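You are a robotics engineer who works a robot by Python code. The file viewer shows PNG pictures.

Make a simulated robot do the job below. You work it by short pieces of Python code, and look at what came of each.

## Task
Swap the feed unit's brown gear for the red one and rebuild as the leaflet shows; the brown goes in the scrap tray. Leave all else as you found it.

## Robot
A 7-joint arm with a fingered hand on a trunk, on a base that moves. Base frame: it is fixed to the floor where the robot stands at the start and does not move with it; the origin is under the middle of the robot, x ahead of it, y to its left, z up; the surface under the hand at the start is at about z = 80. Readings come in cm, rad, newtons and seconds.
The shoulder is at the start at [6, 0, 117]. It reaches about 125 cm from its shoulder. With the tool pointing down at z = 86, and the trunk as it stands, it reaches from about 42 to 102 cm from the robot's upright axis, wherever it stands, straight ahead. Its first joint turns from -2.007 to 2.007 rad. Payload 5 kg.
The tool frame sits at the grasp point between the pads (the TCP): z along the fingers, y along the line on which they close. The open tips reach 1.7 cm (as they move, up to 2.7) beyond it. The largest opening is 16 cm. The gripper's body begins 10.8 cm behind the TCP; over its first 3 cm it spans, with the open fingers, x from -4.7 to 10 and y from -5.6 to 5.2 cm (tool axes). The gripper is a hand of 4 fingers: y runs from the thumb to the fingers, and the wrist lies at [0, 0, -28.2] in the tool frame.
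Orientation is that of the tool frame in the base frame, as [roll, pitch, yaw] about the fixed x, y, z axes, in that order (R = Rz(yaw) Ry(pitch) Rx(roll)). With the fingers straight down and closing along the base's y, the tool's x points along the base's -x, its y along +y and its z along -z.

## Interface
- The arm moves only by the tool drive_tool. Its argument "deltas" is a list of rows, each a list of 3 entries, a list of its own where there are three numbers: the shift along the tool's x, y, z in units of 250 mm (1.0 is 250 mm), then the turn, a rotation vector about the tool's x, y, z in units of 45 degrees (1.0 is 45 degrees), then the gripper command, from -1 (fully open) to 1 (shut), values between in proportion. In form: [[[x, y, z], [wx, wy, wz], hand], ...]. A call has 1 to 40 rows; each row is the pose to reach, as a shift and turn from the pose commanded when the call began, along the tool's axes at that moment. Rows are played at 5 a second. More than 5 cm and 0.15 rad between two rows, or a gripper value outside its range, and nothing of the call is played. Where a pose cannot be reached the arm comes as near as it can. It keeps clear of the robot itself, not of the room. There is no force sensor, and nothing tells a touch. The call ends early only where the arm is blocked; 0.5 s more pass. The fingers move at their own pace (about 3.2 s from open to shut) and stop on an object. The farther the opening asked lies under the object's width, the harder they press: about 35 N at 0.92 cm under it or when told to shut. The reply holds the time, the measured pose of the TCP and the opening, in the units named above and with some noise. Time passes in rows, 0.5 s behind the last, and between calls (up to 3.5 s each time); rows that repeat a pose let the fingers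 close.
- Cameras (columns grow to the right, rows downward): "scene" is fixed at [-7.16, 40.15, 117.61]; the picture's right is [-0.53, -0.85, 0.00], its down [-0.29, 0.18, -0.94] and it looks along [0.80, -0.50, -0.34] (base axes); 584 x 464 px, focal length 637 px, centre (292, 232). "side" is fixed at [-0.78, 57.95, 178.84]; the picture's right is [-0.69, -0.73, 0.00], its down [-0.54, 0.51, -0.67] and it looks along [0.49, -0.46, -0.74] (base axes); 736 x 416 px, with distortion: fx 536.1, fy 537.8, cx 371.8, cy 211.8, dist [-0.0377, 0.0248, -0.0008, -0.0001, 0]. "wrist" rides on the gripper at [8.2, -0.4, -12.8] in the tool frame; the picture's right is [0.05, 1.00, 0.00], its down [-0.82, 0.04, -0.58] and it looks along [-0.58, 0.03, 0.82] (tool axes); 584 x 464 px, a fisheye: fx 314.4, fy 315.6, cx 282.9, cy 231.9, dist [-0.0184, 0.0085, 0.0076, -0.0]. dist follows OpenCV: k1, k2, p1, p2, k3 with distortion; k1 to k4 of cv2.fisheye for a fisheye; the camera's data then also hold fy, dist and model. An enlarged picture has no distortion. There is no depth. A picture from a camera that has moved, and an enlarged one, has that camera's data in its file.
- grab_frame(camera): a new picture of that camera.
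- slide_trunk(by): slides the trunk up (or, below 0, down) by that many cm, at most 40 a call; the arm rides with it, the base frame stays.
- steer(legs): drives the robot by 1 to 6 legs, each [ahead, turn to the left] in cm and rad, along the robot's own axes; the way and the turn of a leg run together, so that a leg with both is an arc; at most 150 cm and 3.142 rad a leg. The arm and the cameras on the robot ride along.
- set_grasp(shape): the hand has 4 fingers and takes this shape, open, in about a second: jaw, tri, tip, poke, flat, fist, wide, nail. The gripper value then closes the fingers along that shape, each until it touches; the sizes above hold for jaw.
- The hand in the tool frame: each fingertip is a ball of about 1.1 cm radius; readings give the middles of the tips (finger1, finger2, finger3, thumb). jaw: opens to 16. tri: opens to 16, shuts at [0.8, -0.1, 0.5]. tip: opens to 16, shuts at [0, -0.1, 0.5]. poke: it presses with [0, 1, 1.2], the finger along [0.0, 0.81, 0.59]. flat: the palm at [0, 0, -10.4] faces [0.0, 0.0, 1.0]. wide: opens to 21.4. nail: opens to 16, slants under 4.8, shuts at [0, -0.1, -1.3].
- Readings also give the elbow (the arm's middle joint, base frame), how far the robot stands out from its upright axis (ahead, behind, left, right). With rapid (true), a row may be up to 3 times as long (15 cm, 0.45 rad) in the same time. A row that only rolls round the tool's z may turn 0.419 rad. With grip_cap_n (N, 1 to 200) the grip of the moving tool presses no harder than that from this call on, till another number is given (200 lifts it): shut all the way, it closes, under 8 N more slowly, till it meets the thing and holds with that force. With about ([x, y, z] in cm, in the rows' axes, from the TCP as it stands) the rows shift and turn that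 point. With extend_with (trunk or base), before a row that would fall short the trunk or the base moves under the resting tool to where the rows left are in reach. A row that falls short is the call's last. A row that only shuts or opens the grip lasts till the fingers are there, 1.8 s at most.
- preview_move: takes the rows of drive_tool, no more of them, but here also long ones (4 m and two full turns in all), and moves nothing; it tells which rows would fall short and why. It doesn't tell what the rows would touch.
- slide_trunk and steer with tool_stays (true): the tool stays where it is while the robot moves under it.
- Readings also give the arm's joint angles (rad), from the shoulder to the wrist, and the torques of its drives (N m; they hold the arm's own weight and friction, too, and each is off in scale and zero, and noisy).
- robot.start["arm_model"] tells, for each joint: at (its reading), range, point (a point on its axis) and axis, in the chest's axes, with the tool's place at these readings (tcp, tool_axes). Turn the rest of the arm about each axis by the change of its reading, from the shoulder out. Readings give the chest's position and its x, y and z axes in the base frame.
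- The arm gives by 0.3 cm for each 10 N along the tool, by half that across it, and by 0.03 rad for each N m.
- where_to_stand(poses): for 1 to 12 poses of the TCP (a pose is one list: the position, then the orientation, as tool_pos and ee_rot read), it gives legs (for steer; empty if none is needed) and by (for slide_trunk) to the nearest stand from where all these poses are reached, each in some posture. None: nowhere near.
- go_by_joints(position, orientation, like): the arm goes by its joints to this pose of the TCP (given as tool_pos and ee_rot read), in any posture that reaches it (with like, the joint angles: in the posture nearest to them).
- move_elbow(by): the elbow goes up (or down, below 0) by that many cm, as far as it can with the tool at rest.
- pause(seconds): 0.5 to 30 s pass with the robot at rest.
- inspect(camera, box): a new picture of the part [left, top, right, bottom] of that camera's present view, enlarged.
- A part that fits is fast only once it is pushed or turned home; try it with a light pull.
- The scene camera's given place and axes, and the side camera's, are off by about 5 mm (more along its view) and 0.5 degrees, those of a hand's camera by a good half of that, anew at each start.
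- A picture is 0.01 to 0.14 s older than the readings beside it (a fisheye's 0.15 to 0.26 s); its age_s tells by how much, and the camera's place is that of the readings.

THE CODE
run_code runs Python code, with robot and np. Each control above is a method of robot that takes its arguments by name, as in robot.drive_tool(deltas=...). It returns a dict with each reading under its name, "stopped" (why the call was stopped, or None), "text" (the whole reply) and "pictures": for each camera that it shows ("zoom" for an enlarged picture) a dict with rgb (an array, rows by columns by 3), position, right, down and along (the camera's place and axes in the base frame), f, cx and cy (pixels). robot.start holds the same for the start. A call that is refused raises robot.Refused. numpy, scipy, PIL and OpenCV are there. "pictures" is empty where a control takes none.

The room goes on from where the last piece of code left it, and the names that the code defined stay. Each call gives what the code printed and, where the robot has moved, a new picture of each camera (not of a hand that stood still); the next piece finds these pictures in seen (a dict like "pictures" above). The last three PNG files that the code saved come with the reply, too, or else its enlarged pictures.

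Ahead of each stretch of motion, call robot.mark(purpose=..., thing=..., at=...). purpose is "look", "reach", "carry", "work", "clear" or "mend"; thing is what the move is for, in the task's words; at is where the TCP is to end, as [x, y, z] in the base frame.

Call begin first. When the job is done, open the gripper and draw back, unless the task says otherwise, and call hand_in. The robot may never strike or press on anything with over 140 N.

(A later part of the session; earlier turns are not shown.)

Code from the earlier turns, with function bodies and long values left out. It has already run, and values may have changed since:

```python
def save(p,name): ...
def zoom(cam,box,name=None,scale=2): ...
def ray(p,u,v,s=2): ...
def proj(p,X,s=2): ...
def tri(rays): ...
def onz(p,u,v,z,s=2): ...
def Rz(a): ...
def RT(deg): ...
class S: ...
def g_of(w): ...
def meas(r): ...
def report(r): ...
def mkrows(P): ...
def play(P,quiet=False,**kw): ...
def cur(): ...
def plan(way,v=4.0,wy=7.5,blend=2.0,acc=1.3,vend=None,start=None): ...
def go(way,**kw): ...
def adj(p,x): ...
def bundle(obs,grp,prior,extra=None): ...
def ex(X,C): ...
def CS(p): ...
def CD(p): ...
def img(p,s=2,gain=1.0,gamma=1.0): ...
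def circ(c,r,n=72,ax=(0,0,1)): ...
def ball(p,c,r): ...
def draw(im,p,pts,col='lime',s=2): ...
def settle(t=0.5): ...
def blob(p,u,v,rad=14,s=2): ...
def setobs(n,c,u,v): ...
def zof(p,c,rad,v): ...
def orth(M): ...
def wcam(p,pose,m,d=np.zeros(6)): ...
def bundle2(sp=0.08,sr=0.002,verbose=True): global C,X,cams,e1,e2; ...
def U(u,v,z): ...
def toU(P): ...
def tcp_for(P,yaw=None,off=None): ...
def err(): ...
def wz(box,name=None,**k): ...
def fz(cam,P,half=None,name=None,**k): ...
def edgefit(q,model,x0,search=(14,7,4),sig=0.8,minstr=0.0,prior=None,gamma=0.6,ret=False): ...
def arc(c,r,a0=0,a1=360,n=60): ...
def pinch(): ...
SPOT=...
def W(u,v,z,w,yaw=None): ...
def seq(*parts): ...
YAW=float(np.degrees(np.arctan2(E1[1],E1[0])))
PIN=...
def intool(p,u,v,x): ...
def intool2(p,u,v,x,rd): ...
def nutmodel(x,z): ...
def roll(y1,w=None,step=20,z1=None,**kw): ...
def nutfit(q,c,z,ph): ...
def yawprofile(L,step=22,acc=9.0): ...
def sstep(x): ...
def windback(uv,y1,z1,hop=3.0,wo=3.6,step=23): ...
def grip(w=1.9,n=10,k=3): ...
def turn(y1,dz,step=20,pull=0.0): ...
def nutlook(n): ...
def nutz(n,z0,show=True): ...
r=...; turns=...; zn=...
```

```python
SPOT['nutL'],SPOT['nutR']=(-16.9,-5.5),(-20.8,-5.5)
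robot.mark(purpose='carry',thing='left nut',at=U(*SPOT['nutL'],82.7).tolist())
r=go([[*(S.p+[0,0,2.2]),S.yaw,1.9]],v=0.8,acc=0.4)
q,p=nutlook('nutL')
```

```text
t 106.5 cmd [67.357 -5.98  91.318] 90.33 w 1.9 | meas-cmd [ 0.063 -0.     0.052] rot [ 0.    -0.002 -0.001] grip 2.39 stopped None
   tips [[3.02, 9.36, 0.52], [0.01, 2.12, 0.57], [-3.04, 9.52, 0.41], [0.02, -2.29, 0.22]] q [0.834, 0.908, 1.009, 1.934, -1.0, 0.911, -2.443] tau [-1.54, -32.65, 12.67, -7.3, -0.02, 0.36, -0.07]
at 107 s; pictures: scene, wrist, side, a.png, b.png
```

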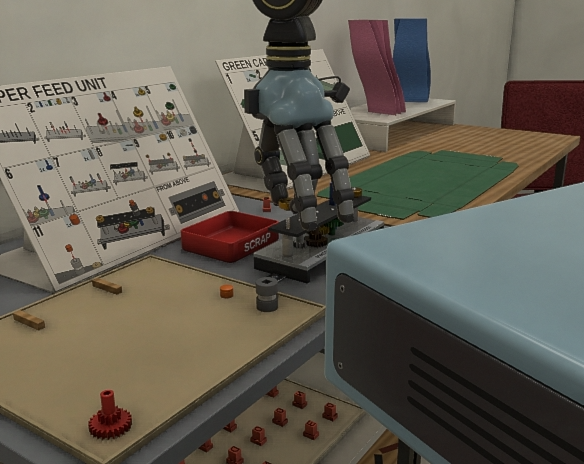

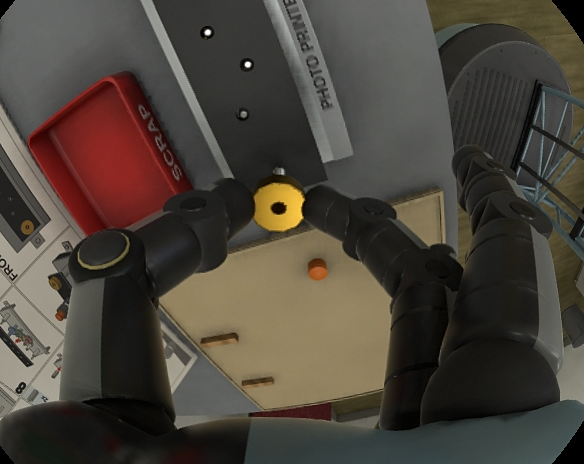

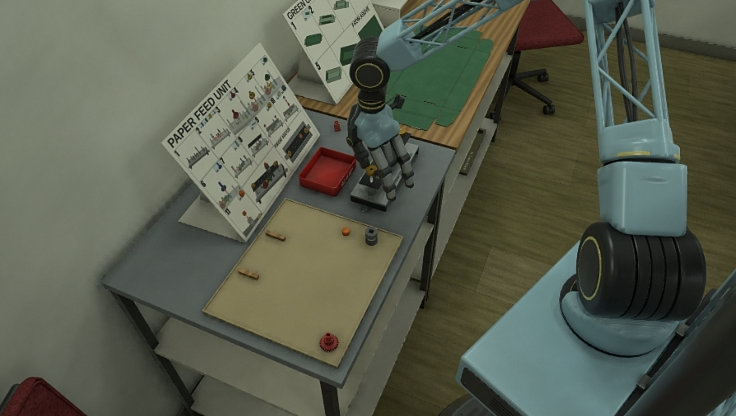

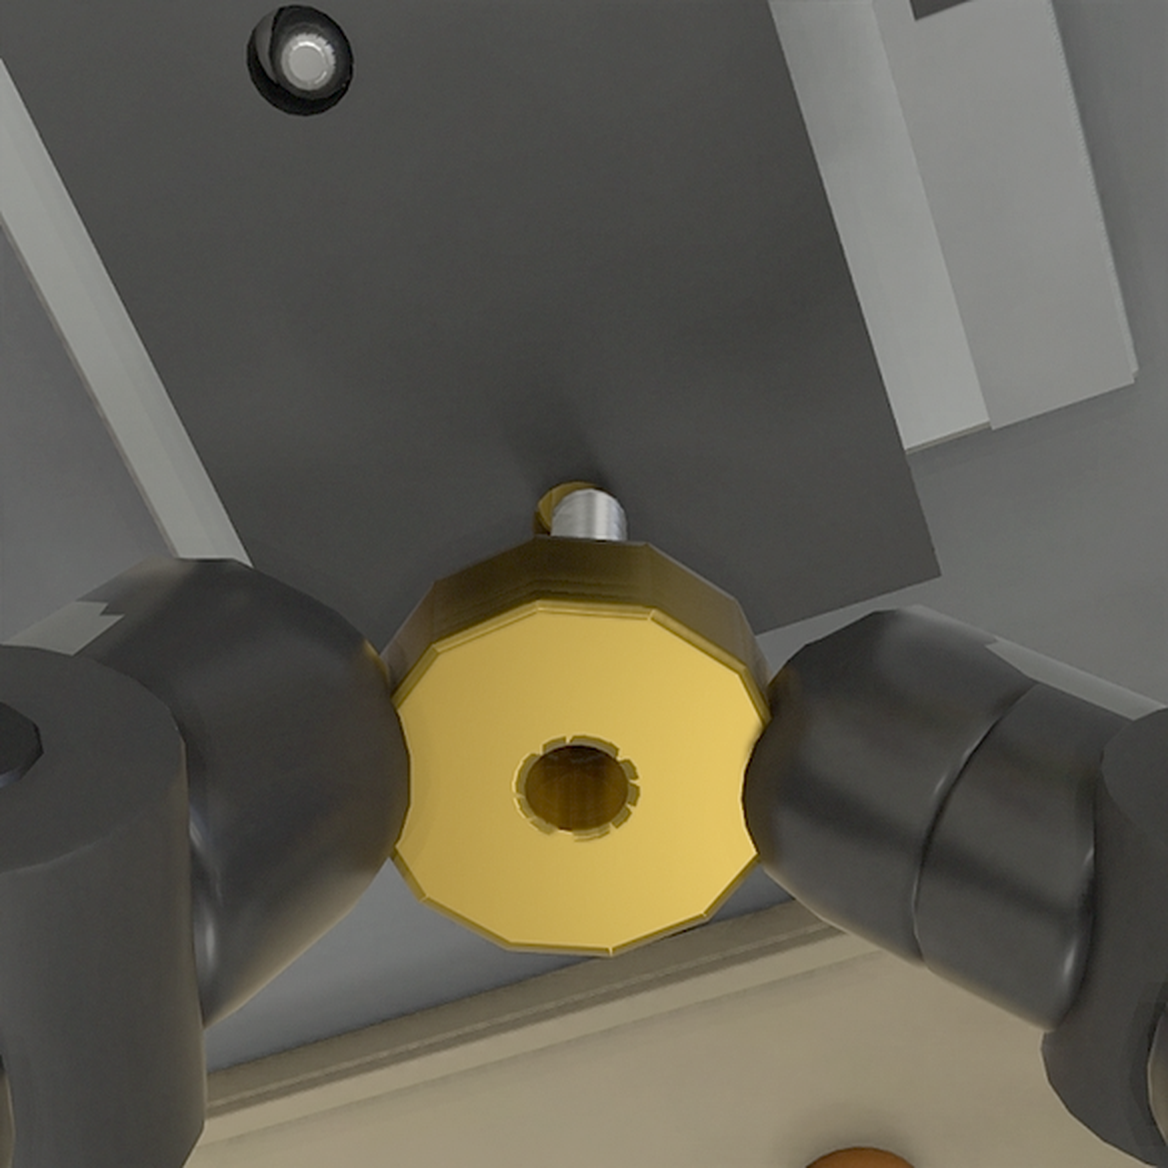

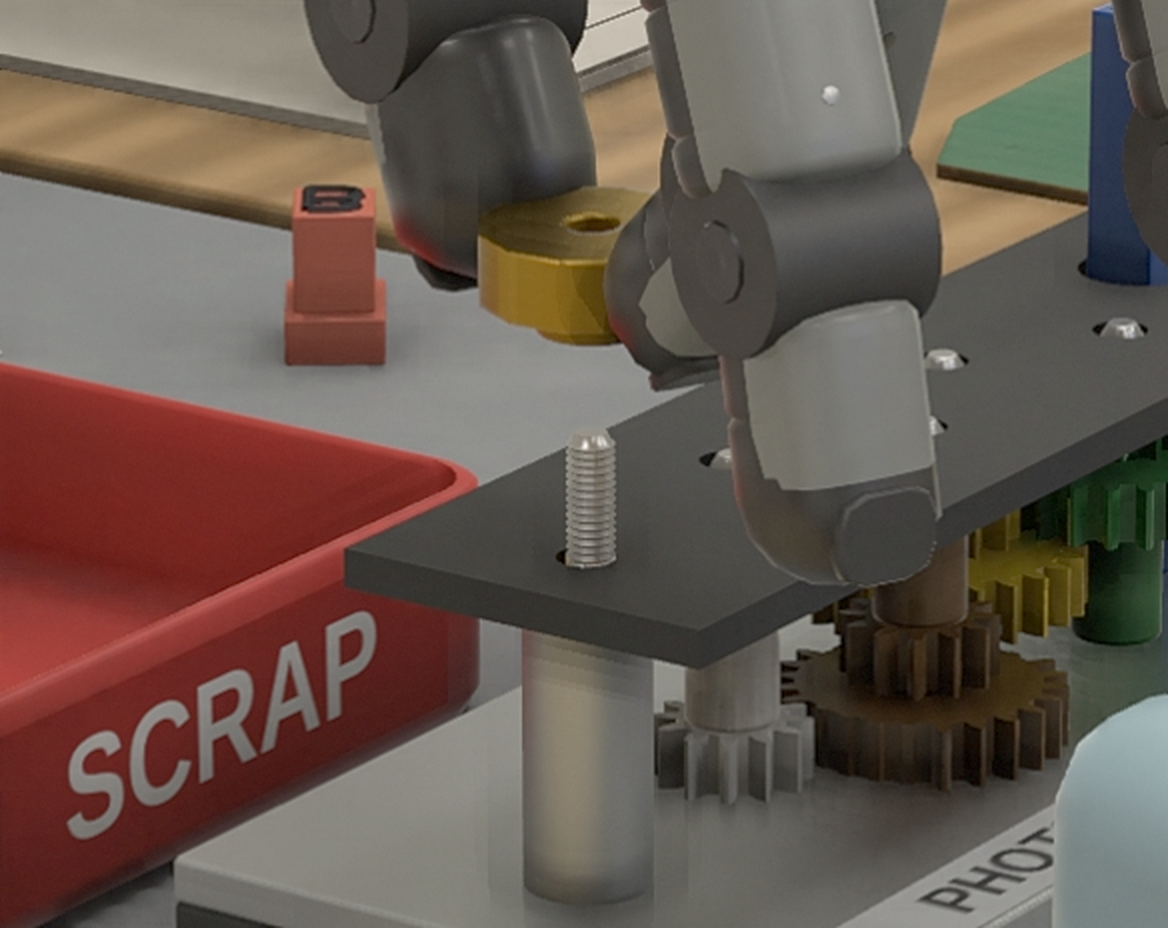

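```python
u,v=SPOT['nutL']
r=go([W(-8,-2,91.3,1.9,YAW+75),W(u,v,88,1.9,YAW),W(u,v,82.68,1.9,YAW)],blend=2,wy=8.2,vend=0.5)
p=fz('scene',U(u,v,82),name='a.png',gamma=0.7)
robot.mark(purpose='clear',thing='left nut',at=U(u,v,88).tolist())
r=play([W(u,v,82.68,2.8),W(u,v,82.68,3.5),W(u,v,82.75,3.7)],quiet=True)
uR=PIN['nutR'][0]
robot.mark(purpose='reach',thing='right nut',at=U(uR,0,88.7).tolist())
r=go([W(u,v,90,3.7),W(-3,-2,94.5,3.7,YAW-10),W(uR,0,94.5,3.4,YAW-45),W(uR,0,88.8,3.3,YAW-45)],blend=3,vend=0.5)
r=settle()
q=wz([205,110,355,260],'b.png',gamma=0.6);p=fz('scene',U(u,v,82),name='c.png',gamma=0.7)
print(nutfit(q,toU(pinch()),88.17,[0]),toU(meas(r)[0]))
```

```text
t 112.2 cmd [55.602  7.388 82.68 ] -66.67 w 1.9 | meas-cmd [ 0.058 -0.018  0.04 ] rot [-0.001  0.     0.004] grip 2.39 stopped None
   tips [[3.02, 9.36, 0.52], [0.01, 2.12, 0.57], [-3.04, 9.52, 0.41], [0.02, -2.29, 0.22]] q [0.073, 0.667, 0.253, 2.218, -0.532, 0.312, 0.229] tau [-1.82, -33.42, 1.94, -7.07, 0.05, -0.2, 0.23]
t 118.1 cmd [ 75.054 -23.826  88.8  ] -111.67 w 3.3 | meas-cmd [ 0.096  0.026 -0.2  ] rot [ 0.006  0.001 -0.004] grip 3.42 stopped None
   tips [[3.02, 12.53, -1.49], [-0.06, 2.71, 0.63], [-2.98, 12.41, -1.52], [0.02, -3.03, 0.44]] q [0.49, 0.822, 0.229, 1.599, -0.241, 0.749, 0.225] tau [-0.45, -42.73, 2.49, -13.69, 0.1, -0.02, 0.11]
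t 118.6 cmd [ 75.054 -23.826  88.8  ] -111.67 w 3.3 | meas-cmd [ 0.076  0.036 -0.17 ] rot [ 0.006  0.001 -0.004] grip 3.42 stopped None
   tips [[3.02, 12.53, -1.49], [-0.06, 2.71, 0.63], [-2.98, 12.41, -1.52], [0.02, -3.03, 0.44]] q [0.49, 0.822, 0.229, 1.599, -0.241, 0.749, 0.225] tau [-0.65, -41.66, 1.4, -12.64, 0.15, 0.11, 0.17]
(array([19.369,  0.106,  0.714]), 0.39078578861002344, 0.9833333333333333) [19.463  0.084 88.63 ]
at 119 s; pictures: scene, wrist, side, a.png, b.png, c.png
```

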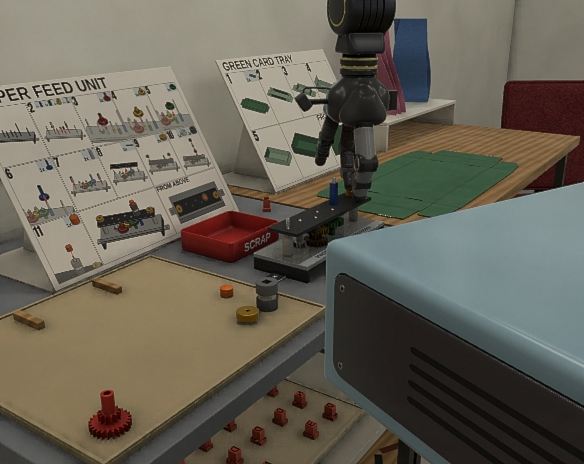

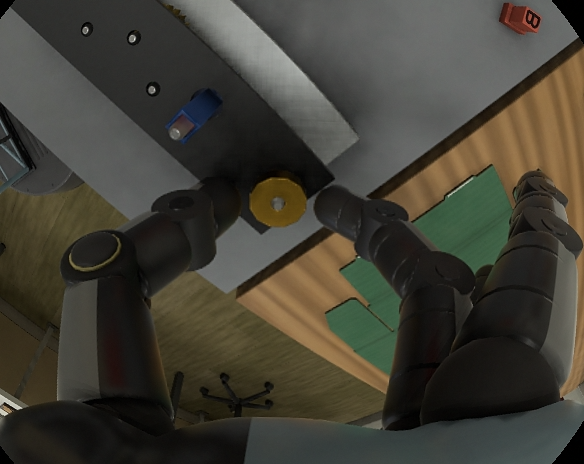

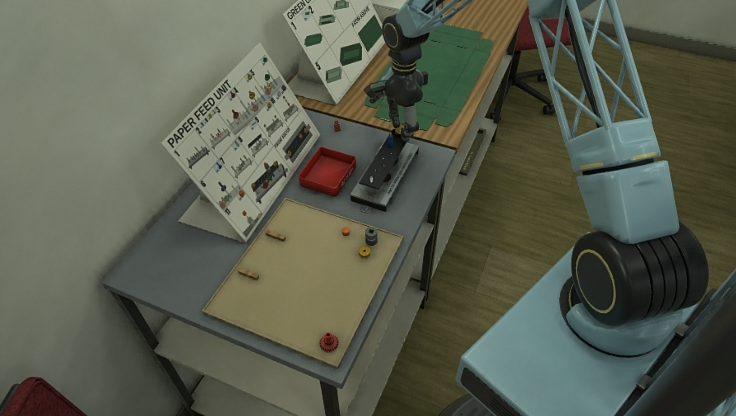

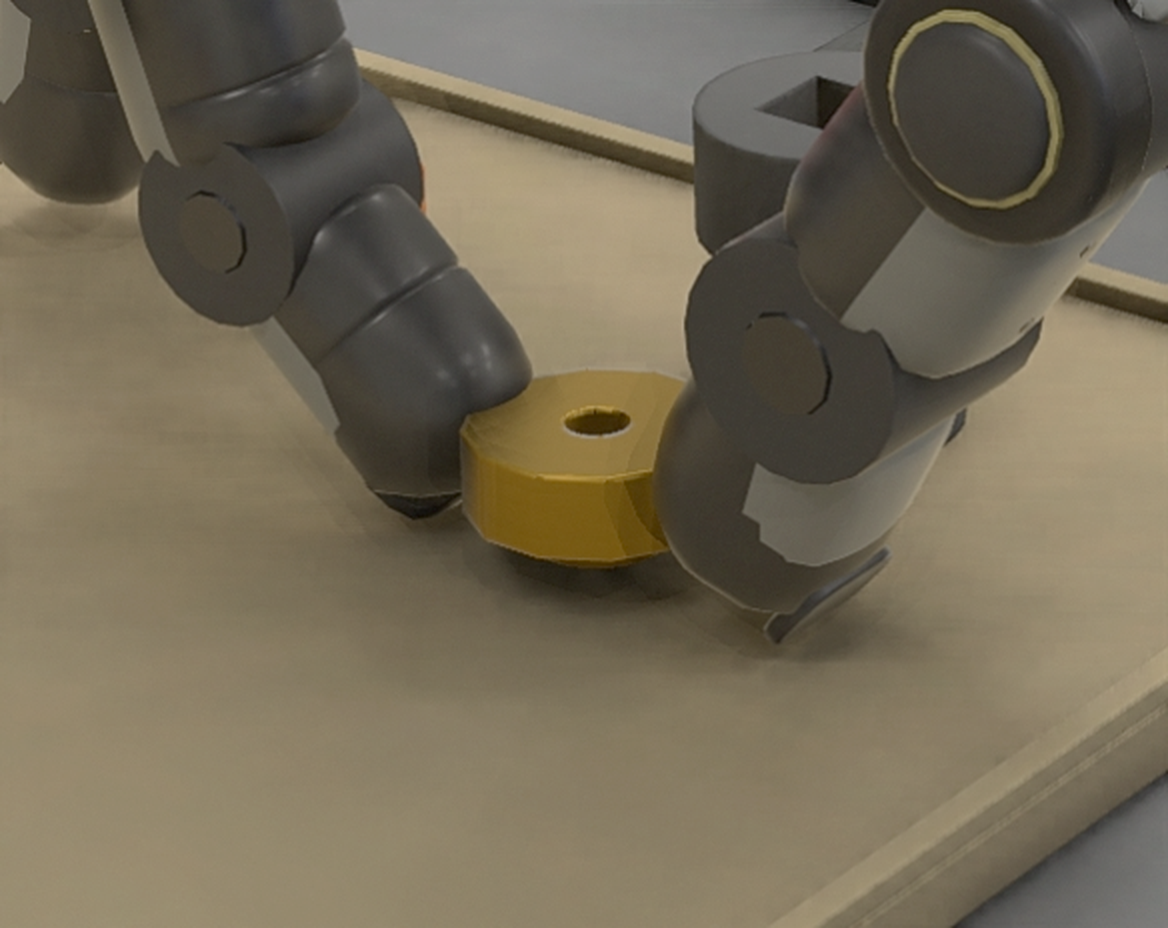

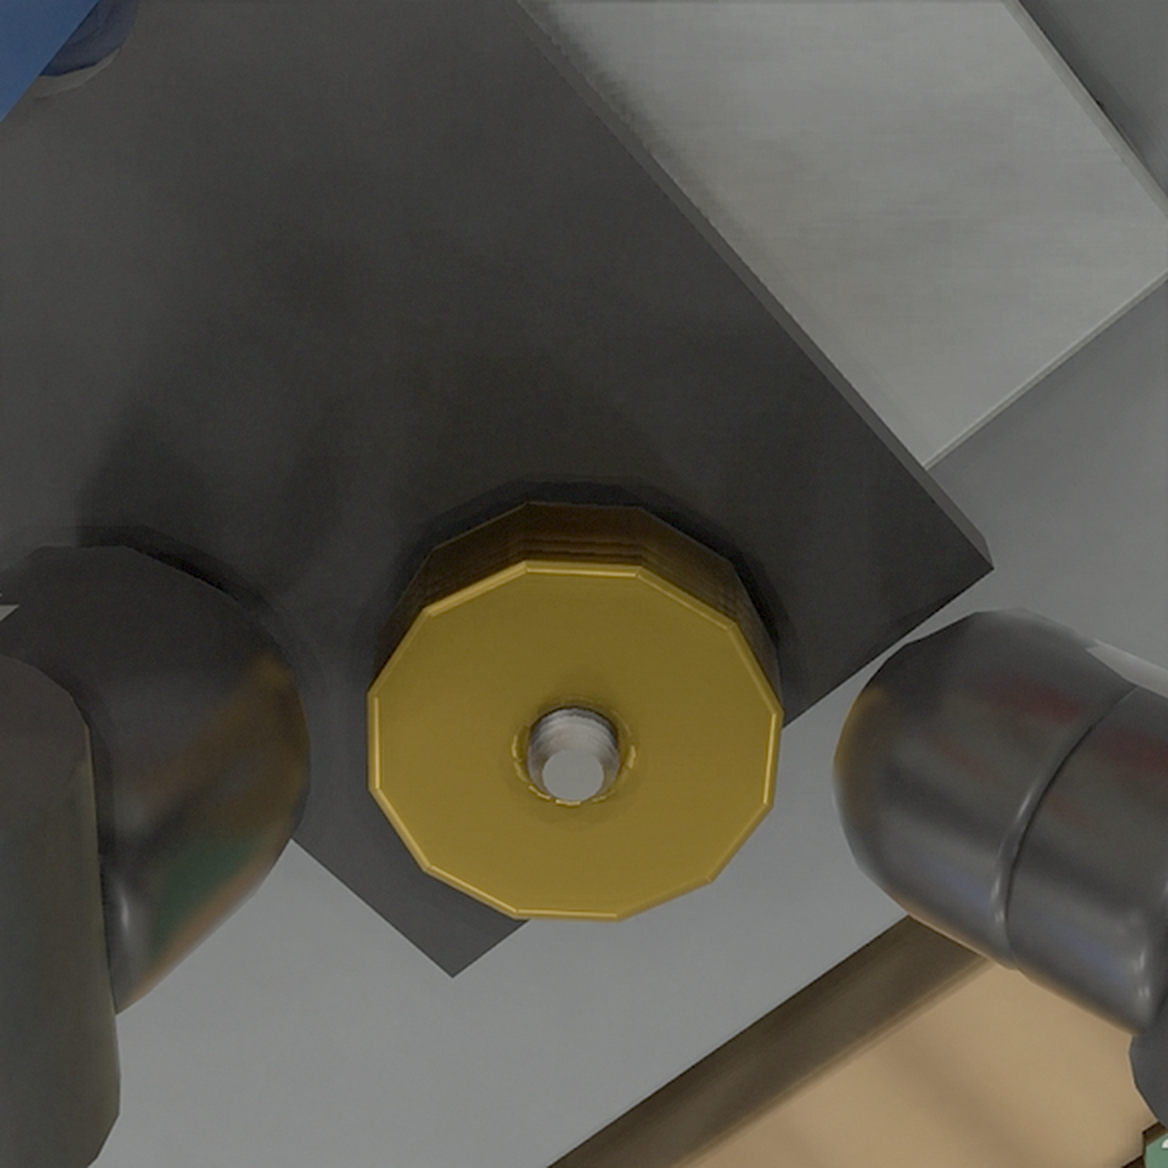

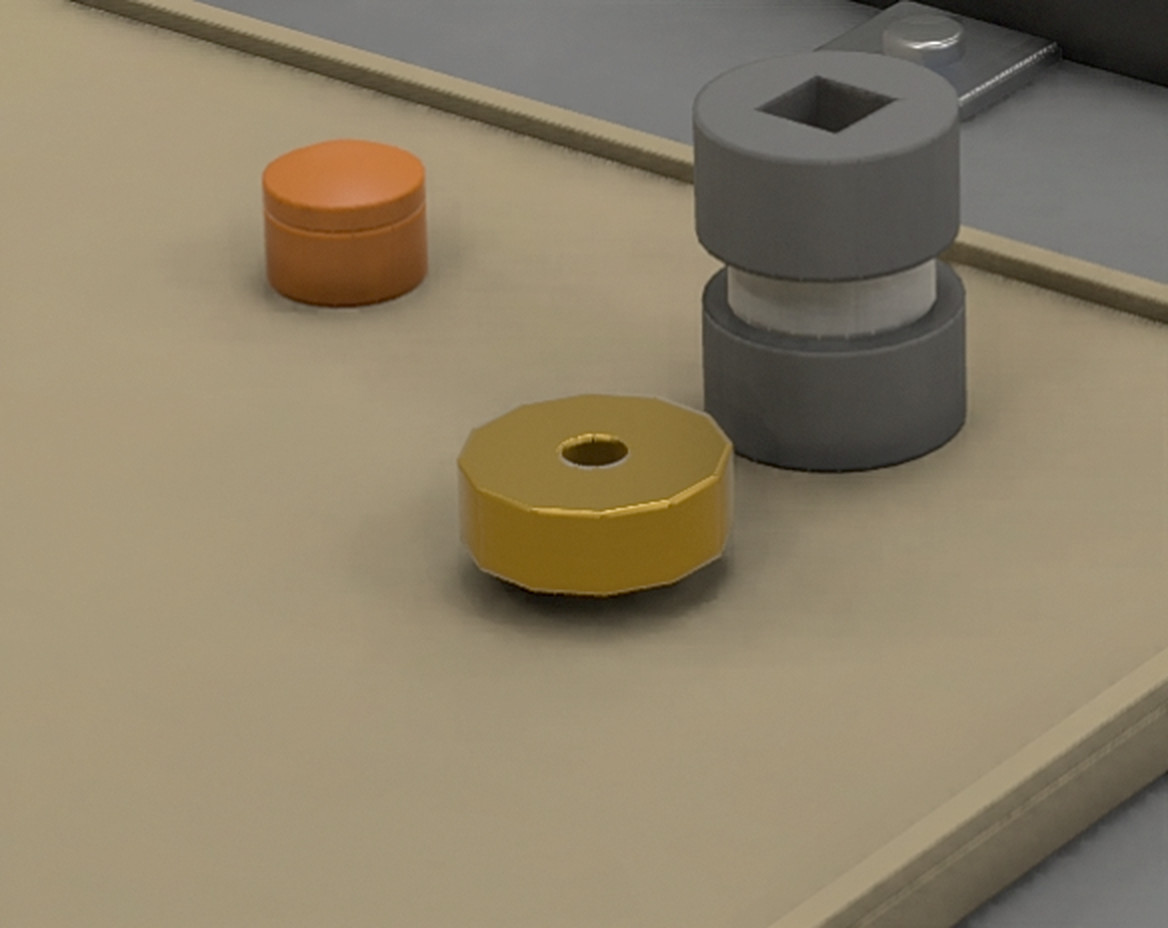

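```python
robot.mark(purpose='work',thing='right nut',at=U(uR,0,88.75).tolist())
NR=(uR-0.04,0.0)
r=play([W(*NR,88.78,2.5,YAW-45),W(*NR,88.76,1.9,YAW-45),W(*NR,88.76,1.9,YAW-45)],grip_cap_n=14)
assert r['grip_width']<2.6
r=turn(YAW+52,0.03,step=12)
q,p=nutlook('nutR');fz('side',U(uR-2,0,89),name='c.png',gamma=0.7);print(nutz('nutR',88.2,False))
```

```text
t 120.3 cmd [ 75.038 -23.79   88.76 ] -111.67 w 1.9 | meas-cmd [ 0.102 -0.02  -0.12 ] rot [ 0.006  0.001 -0.004] grip 2.73 stopped None
   tips [[3.02, 10.0, 0.13], [0.04, 2.11, 0.51], [-3.06, 10.66, -0.08], [-0.06, -2.39, 0.31]] q [0.49, 0.822, 0.229, 1.599, -0.241, 0.75, 0.225] tau [-2.35, -43.07, 4.45, -12.35, 0.15, 0.26, 0.06]
Traceback (most recent call last):
  File "code45", line 4, in <module>
    assert r['grip_width']<2.6
           ^^^^^^^^^^^^^^^^^^^
AssertionError
at 120 s; pictures: scene, wrist, side
```

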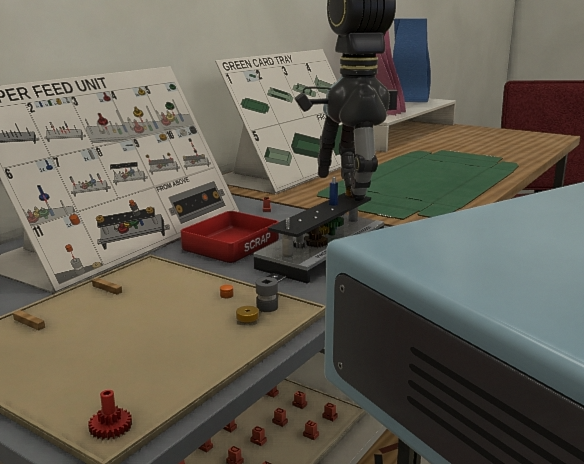

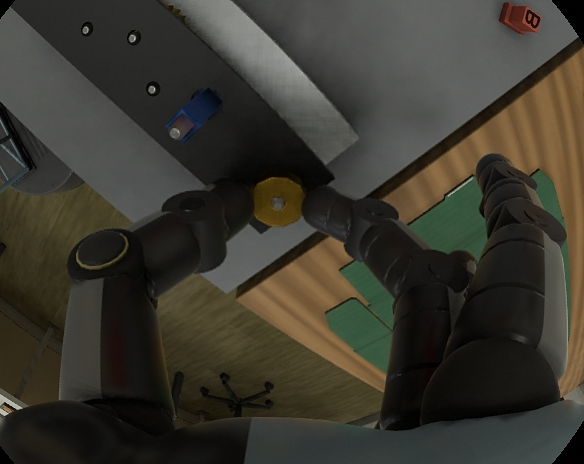

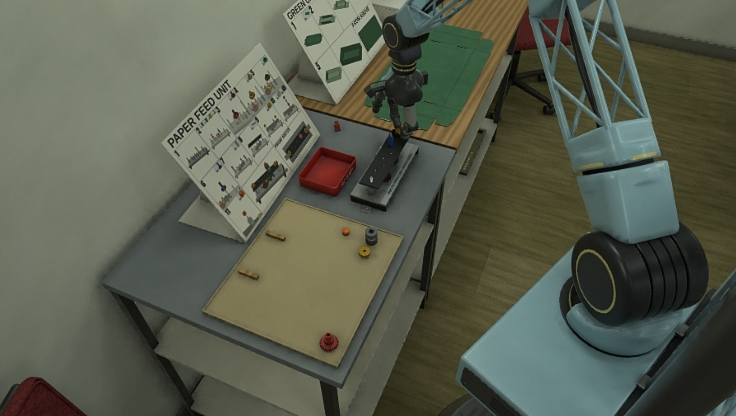

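```python
def gap(r): return r['fingertips'][1][1]-r['fingertips'][3][1]
r=turn(YAW+52,0.03,step=12)
q,p=nutlook('nutR');fz('side',U(uR-2,0,89),name='c.png',gamma=0.7);print(nutz('nutR',88.2,False),gap(r))
```

```text
t 122.6 cmd [ 75.038 -23.79   88.79 ] -14.67 w 1.9 | meas-cmd [ 0.182 -0.15   0.1  ] rot [-0.003 -0.004  0.006] grip 2.67 stopped None
   tips [[3.06, 9.51, 0.39], [0.04, 2.11, 0.51], [-2.94, 9.99, 0.3], [0.03, -2.33, 0.29]] q [0.752, 0.911, 0.634, 1.602, -0.672, 0.852, -1.171] tau [-0.44, -39.33, 6.37, -10.66, 0.07, 0.18, 0.12]
(np.float64(88.206), 0.41, 0.76) 4.4399999999999995
at 123 s; pictures: scene, wrist, side, a.png, b.png, c.png
```

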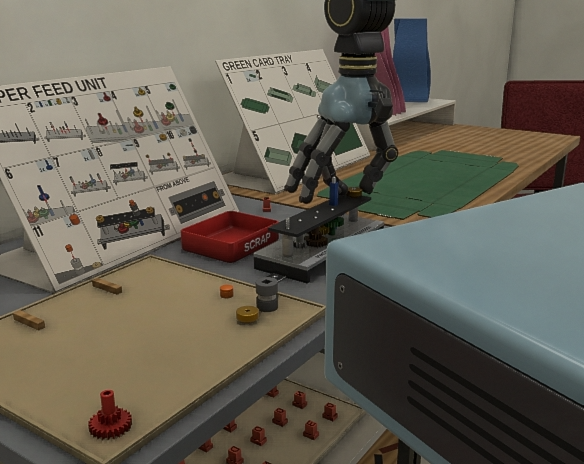

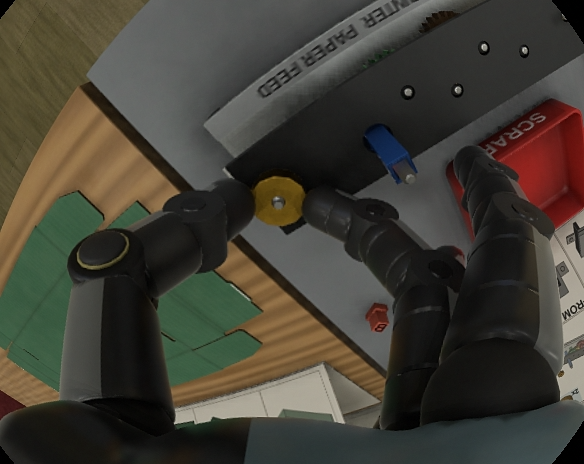

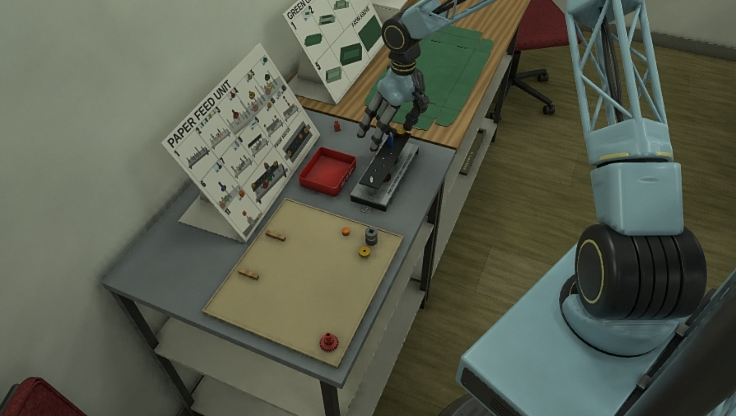

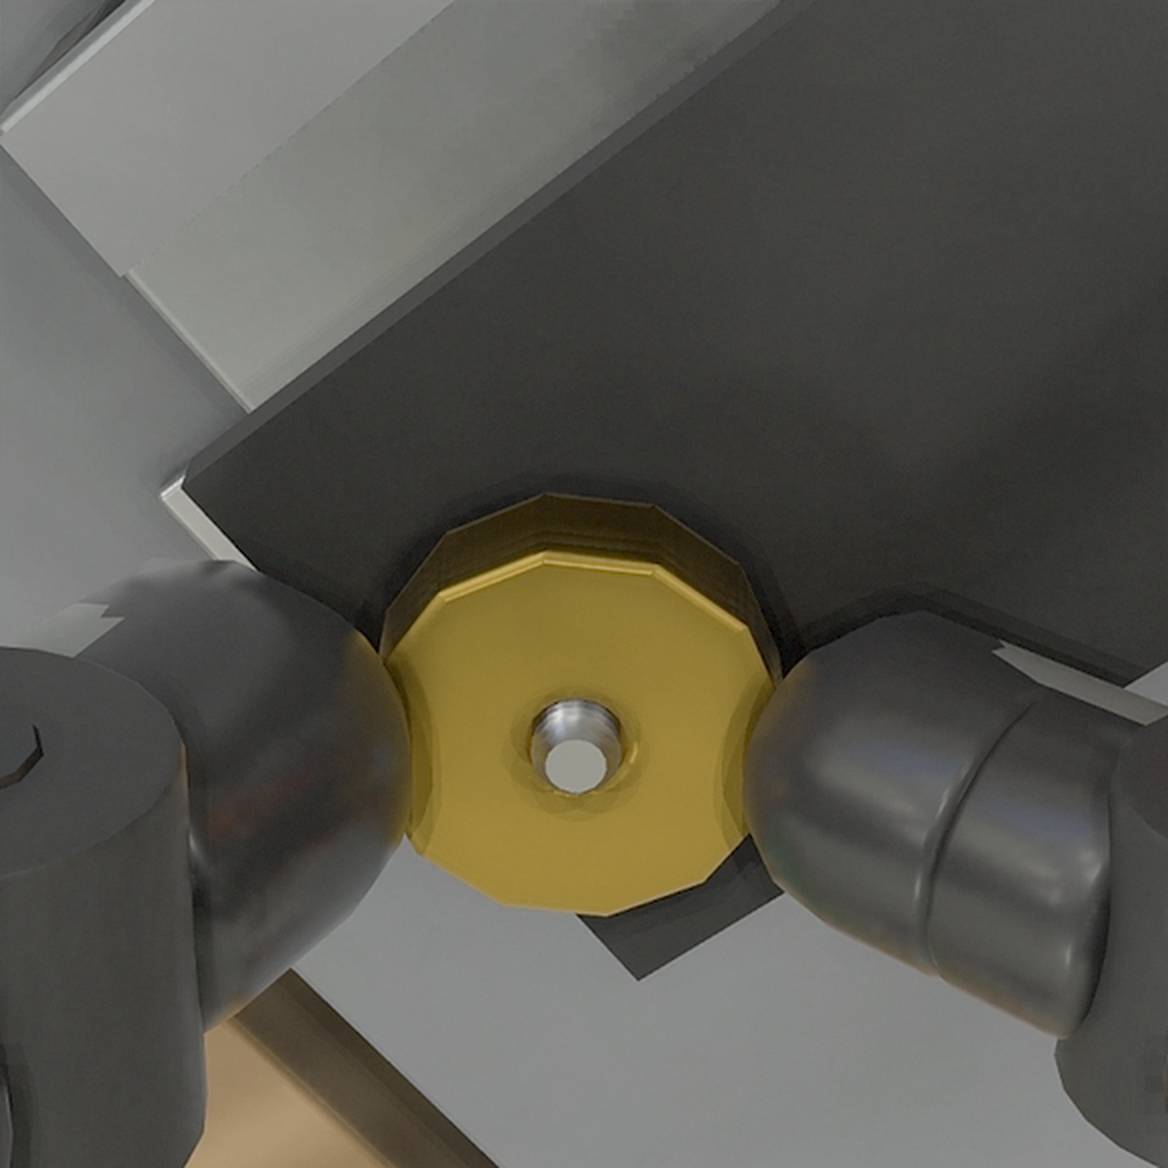

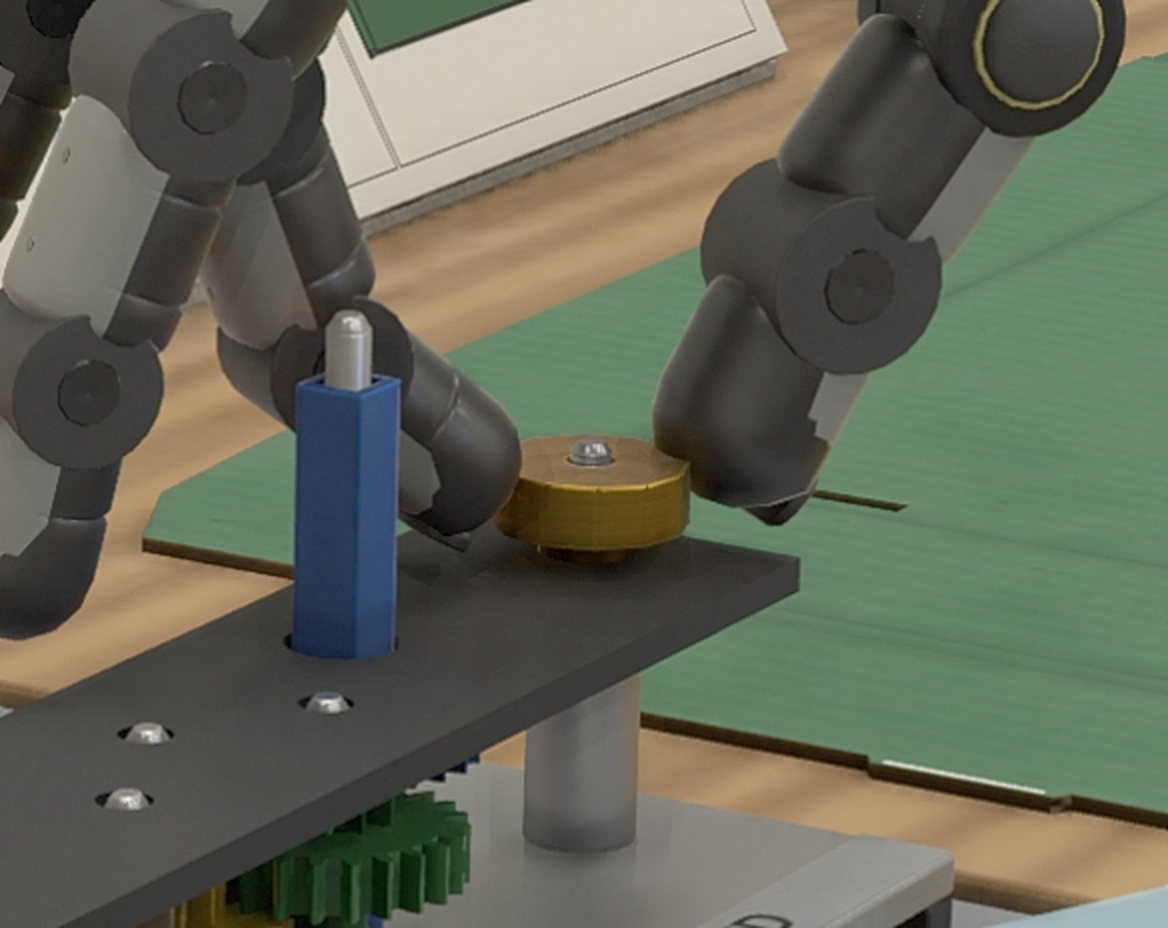

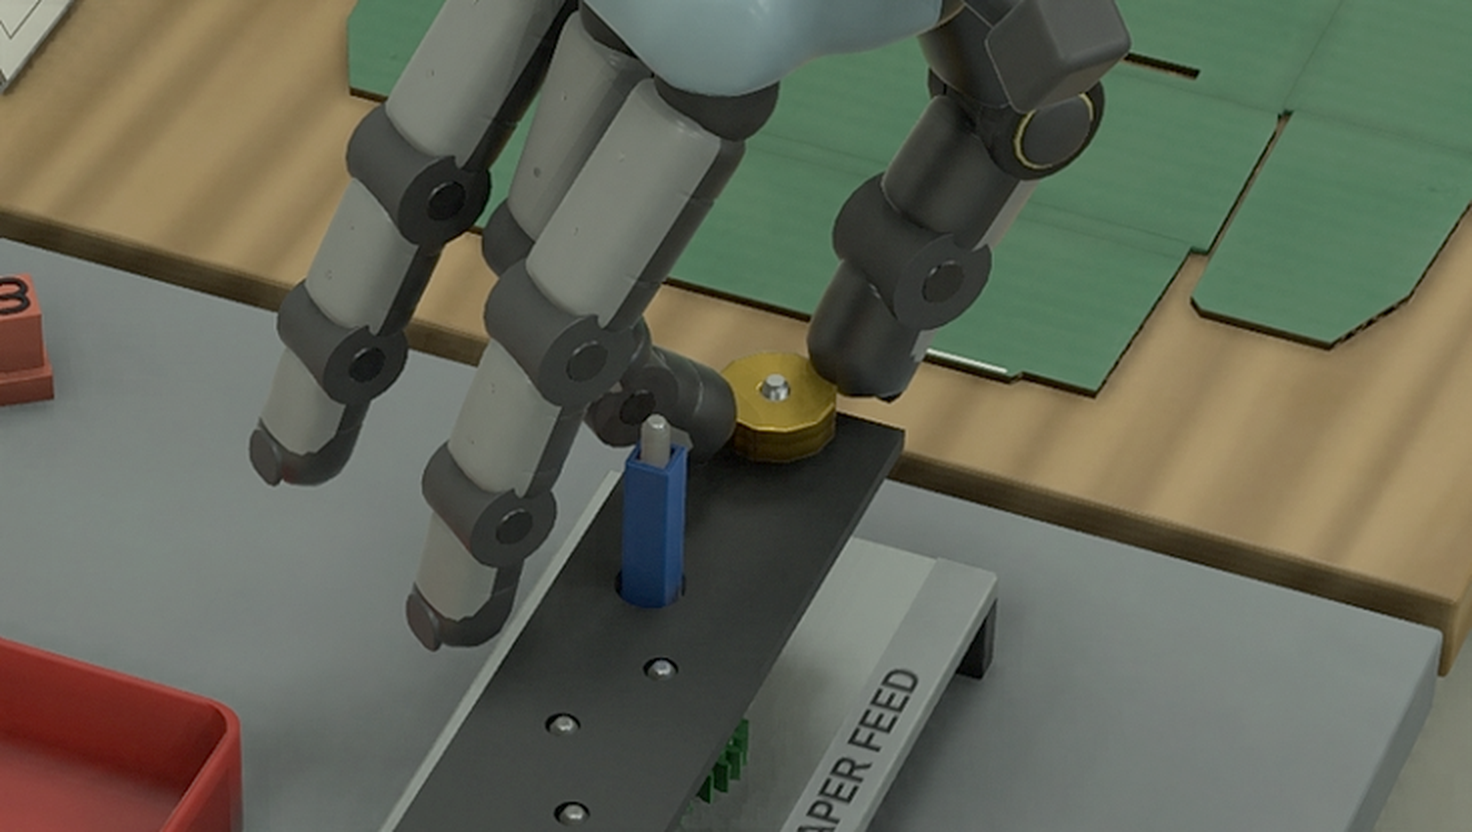

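```python
def stroke_rows(uv,ya,yb,z,dz,wo=3.2,wc=1.9,lift=0.3,pull=0.0,start=None,step=22):
    st=cur() if start is None else np.array(start);y0=st[3];z0=st[2];u0,v0,_=toU(st[:3])
    rows=[[*st[:4],wo]]
    f=yawprofile(abs(ya-y0),step);n=len(f)
    for i,a in enumerate(f):
        h=min(1,(i+1)/1.5,(n-1-i)/1.5)
        rows.append(W(u0+(uv[0]-u0)*a,v0+(uv[1]-v0)*a,z0*(1-a)+z*a+lift*h,wo,y0+(ya-y0)*a))
    rows+=[W(*uv,z,wc,ya)]*2
    for a in yawprofile(abs(yb-ya),step-2): rows.append(W(*uv,z+dz*a+pull*sstep((a-0.5)/0.5),wc,ya+(yb-ya)*a))
    return rows
def nutzR(z0,show=False):
    p=fz('scene',U(uR,0,88))
    def model(x): return [arc(U(uR,0,x[0]),1.37,185,260,25),arc(U(uR,0,x[0]-0.9),1.37,185,260,25)]
    x,m,fr=edgefit(p,model,[z0],search=(6,3,2))
    if show:
        im=img(p,gamma=0.7)
        for a in model(x): draw(im,p,a)
        im.save('b.png')
    return round(float(x[0]),3),round(m,2),round(fr,2)
print(nutzR(88.2))
rows=stroke_rows(NR,YAW-70,YAW+54,88.76,0.033);print(len(rows))
k=len(rows)-len(yawprofile(124,20))
r=play(rows[:k],rapid=True,grip_cap_n=10);fz('side',U(uR-2,0,89),name='c.png',gamma=0.7);q=wz([105,60,355,260],'a.png',gamma=0.6)
assert gap(r)<4.7
r=play(rows[k:],rapid=True);print(nutzR(88.23,True),gap(r))
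```

```text
(88.182, 0.51, 0.84)
19
t 126.1 cmd [ 75.038 -23.79   88.76 ] -136.67 w 1.9 | meas-cmd [ 0.182 -0.    -0.17 ] rot [ 0.003 -0.003  0.002] grip 2.3 stopped None
   tips [[2.99, 10.73, -0.11], [-0.02, 2.11, 0.64], [-2.96, 10.92, -0.3], [0.05, -2.26, 0.38]] q [0.419, 0.812, 0.126, 1.6, -0.131, 0.735, 0.579] tau [-1.13, -42.91, 1.33, -13.65, 0.26, 0.11, 0.1]
t 128.1 cmd [ 75.038 -23.79   88.793] -12.67 w 1.9 | meas-cmd [-0.038 -0.    -0.023] rot [ 0.003 -0.004  0.006] grip 2.3 stopped None
   tips [[3.06, 9.51, 0.41], [-0.02, 2.11, 0.64], [-3.03, 9.49, 0.46], [0.05, -2.26, 0.38]] q [0.754, 0.913, 0.634, 1.606, -0.67, 0.848, -1.206] tau [-1.3, -42.9, 10.94, -11.66, 0.61, -0.52, 0.29]
(88.218, 0.51, 0.88) 4.369999999999999
at 128 s; pictures: scene, wrist, side, c.png, a.png, b.png
```

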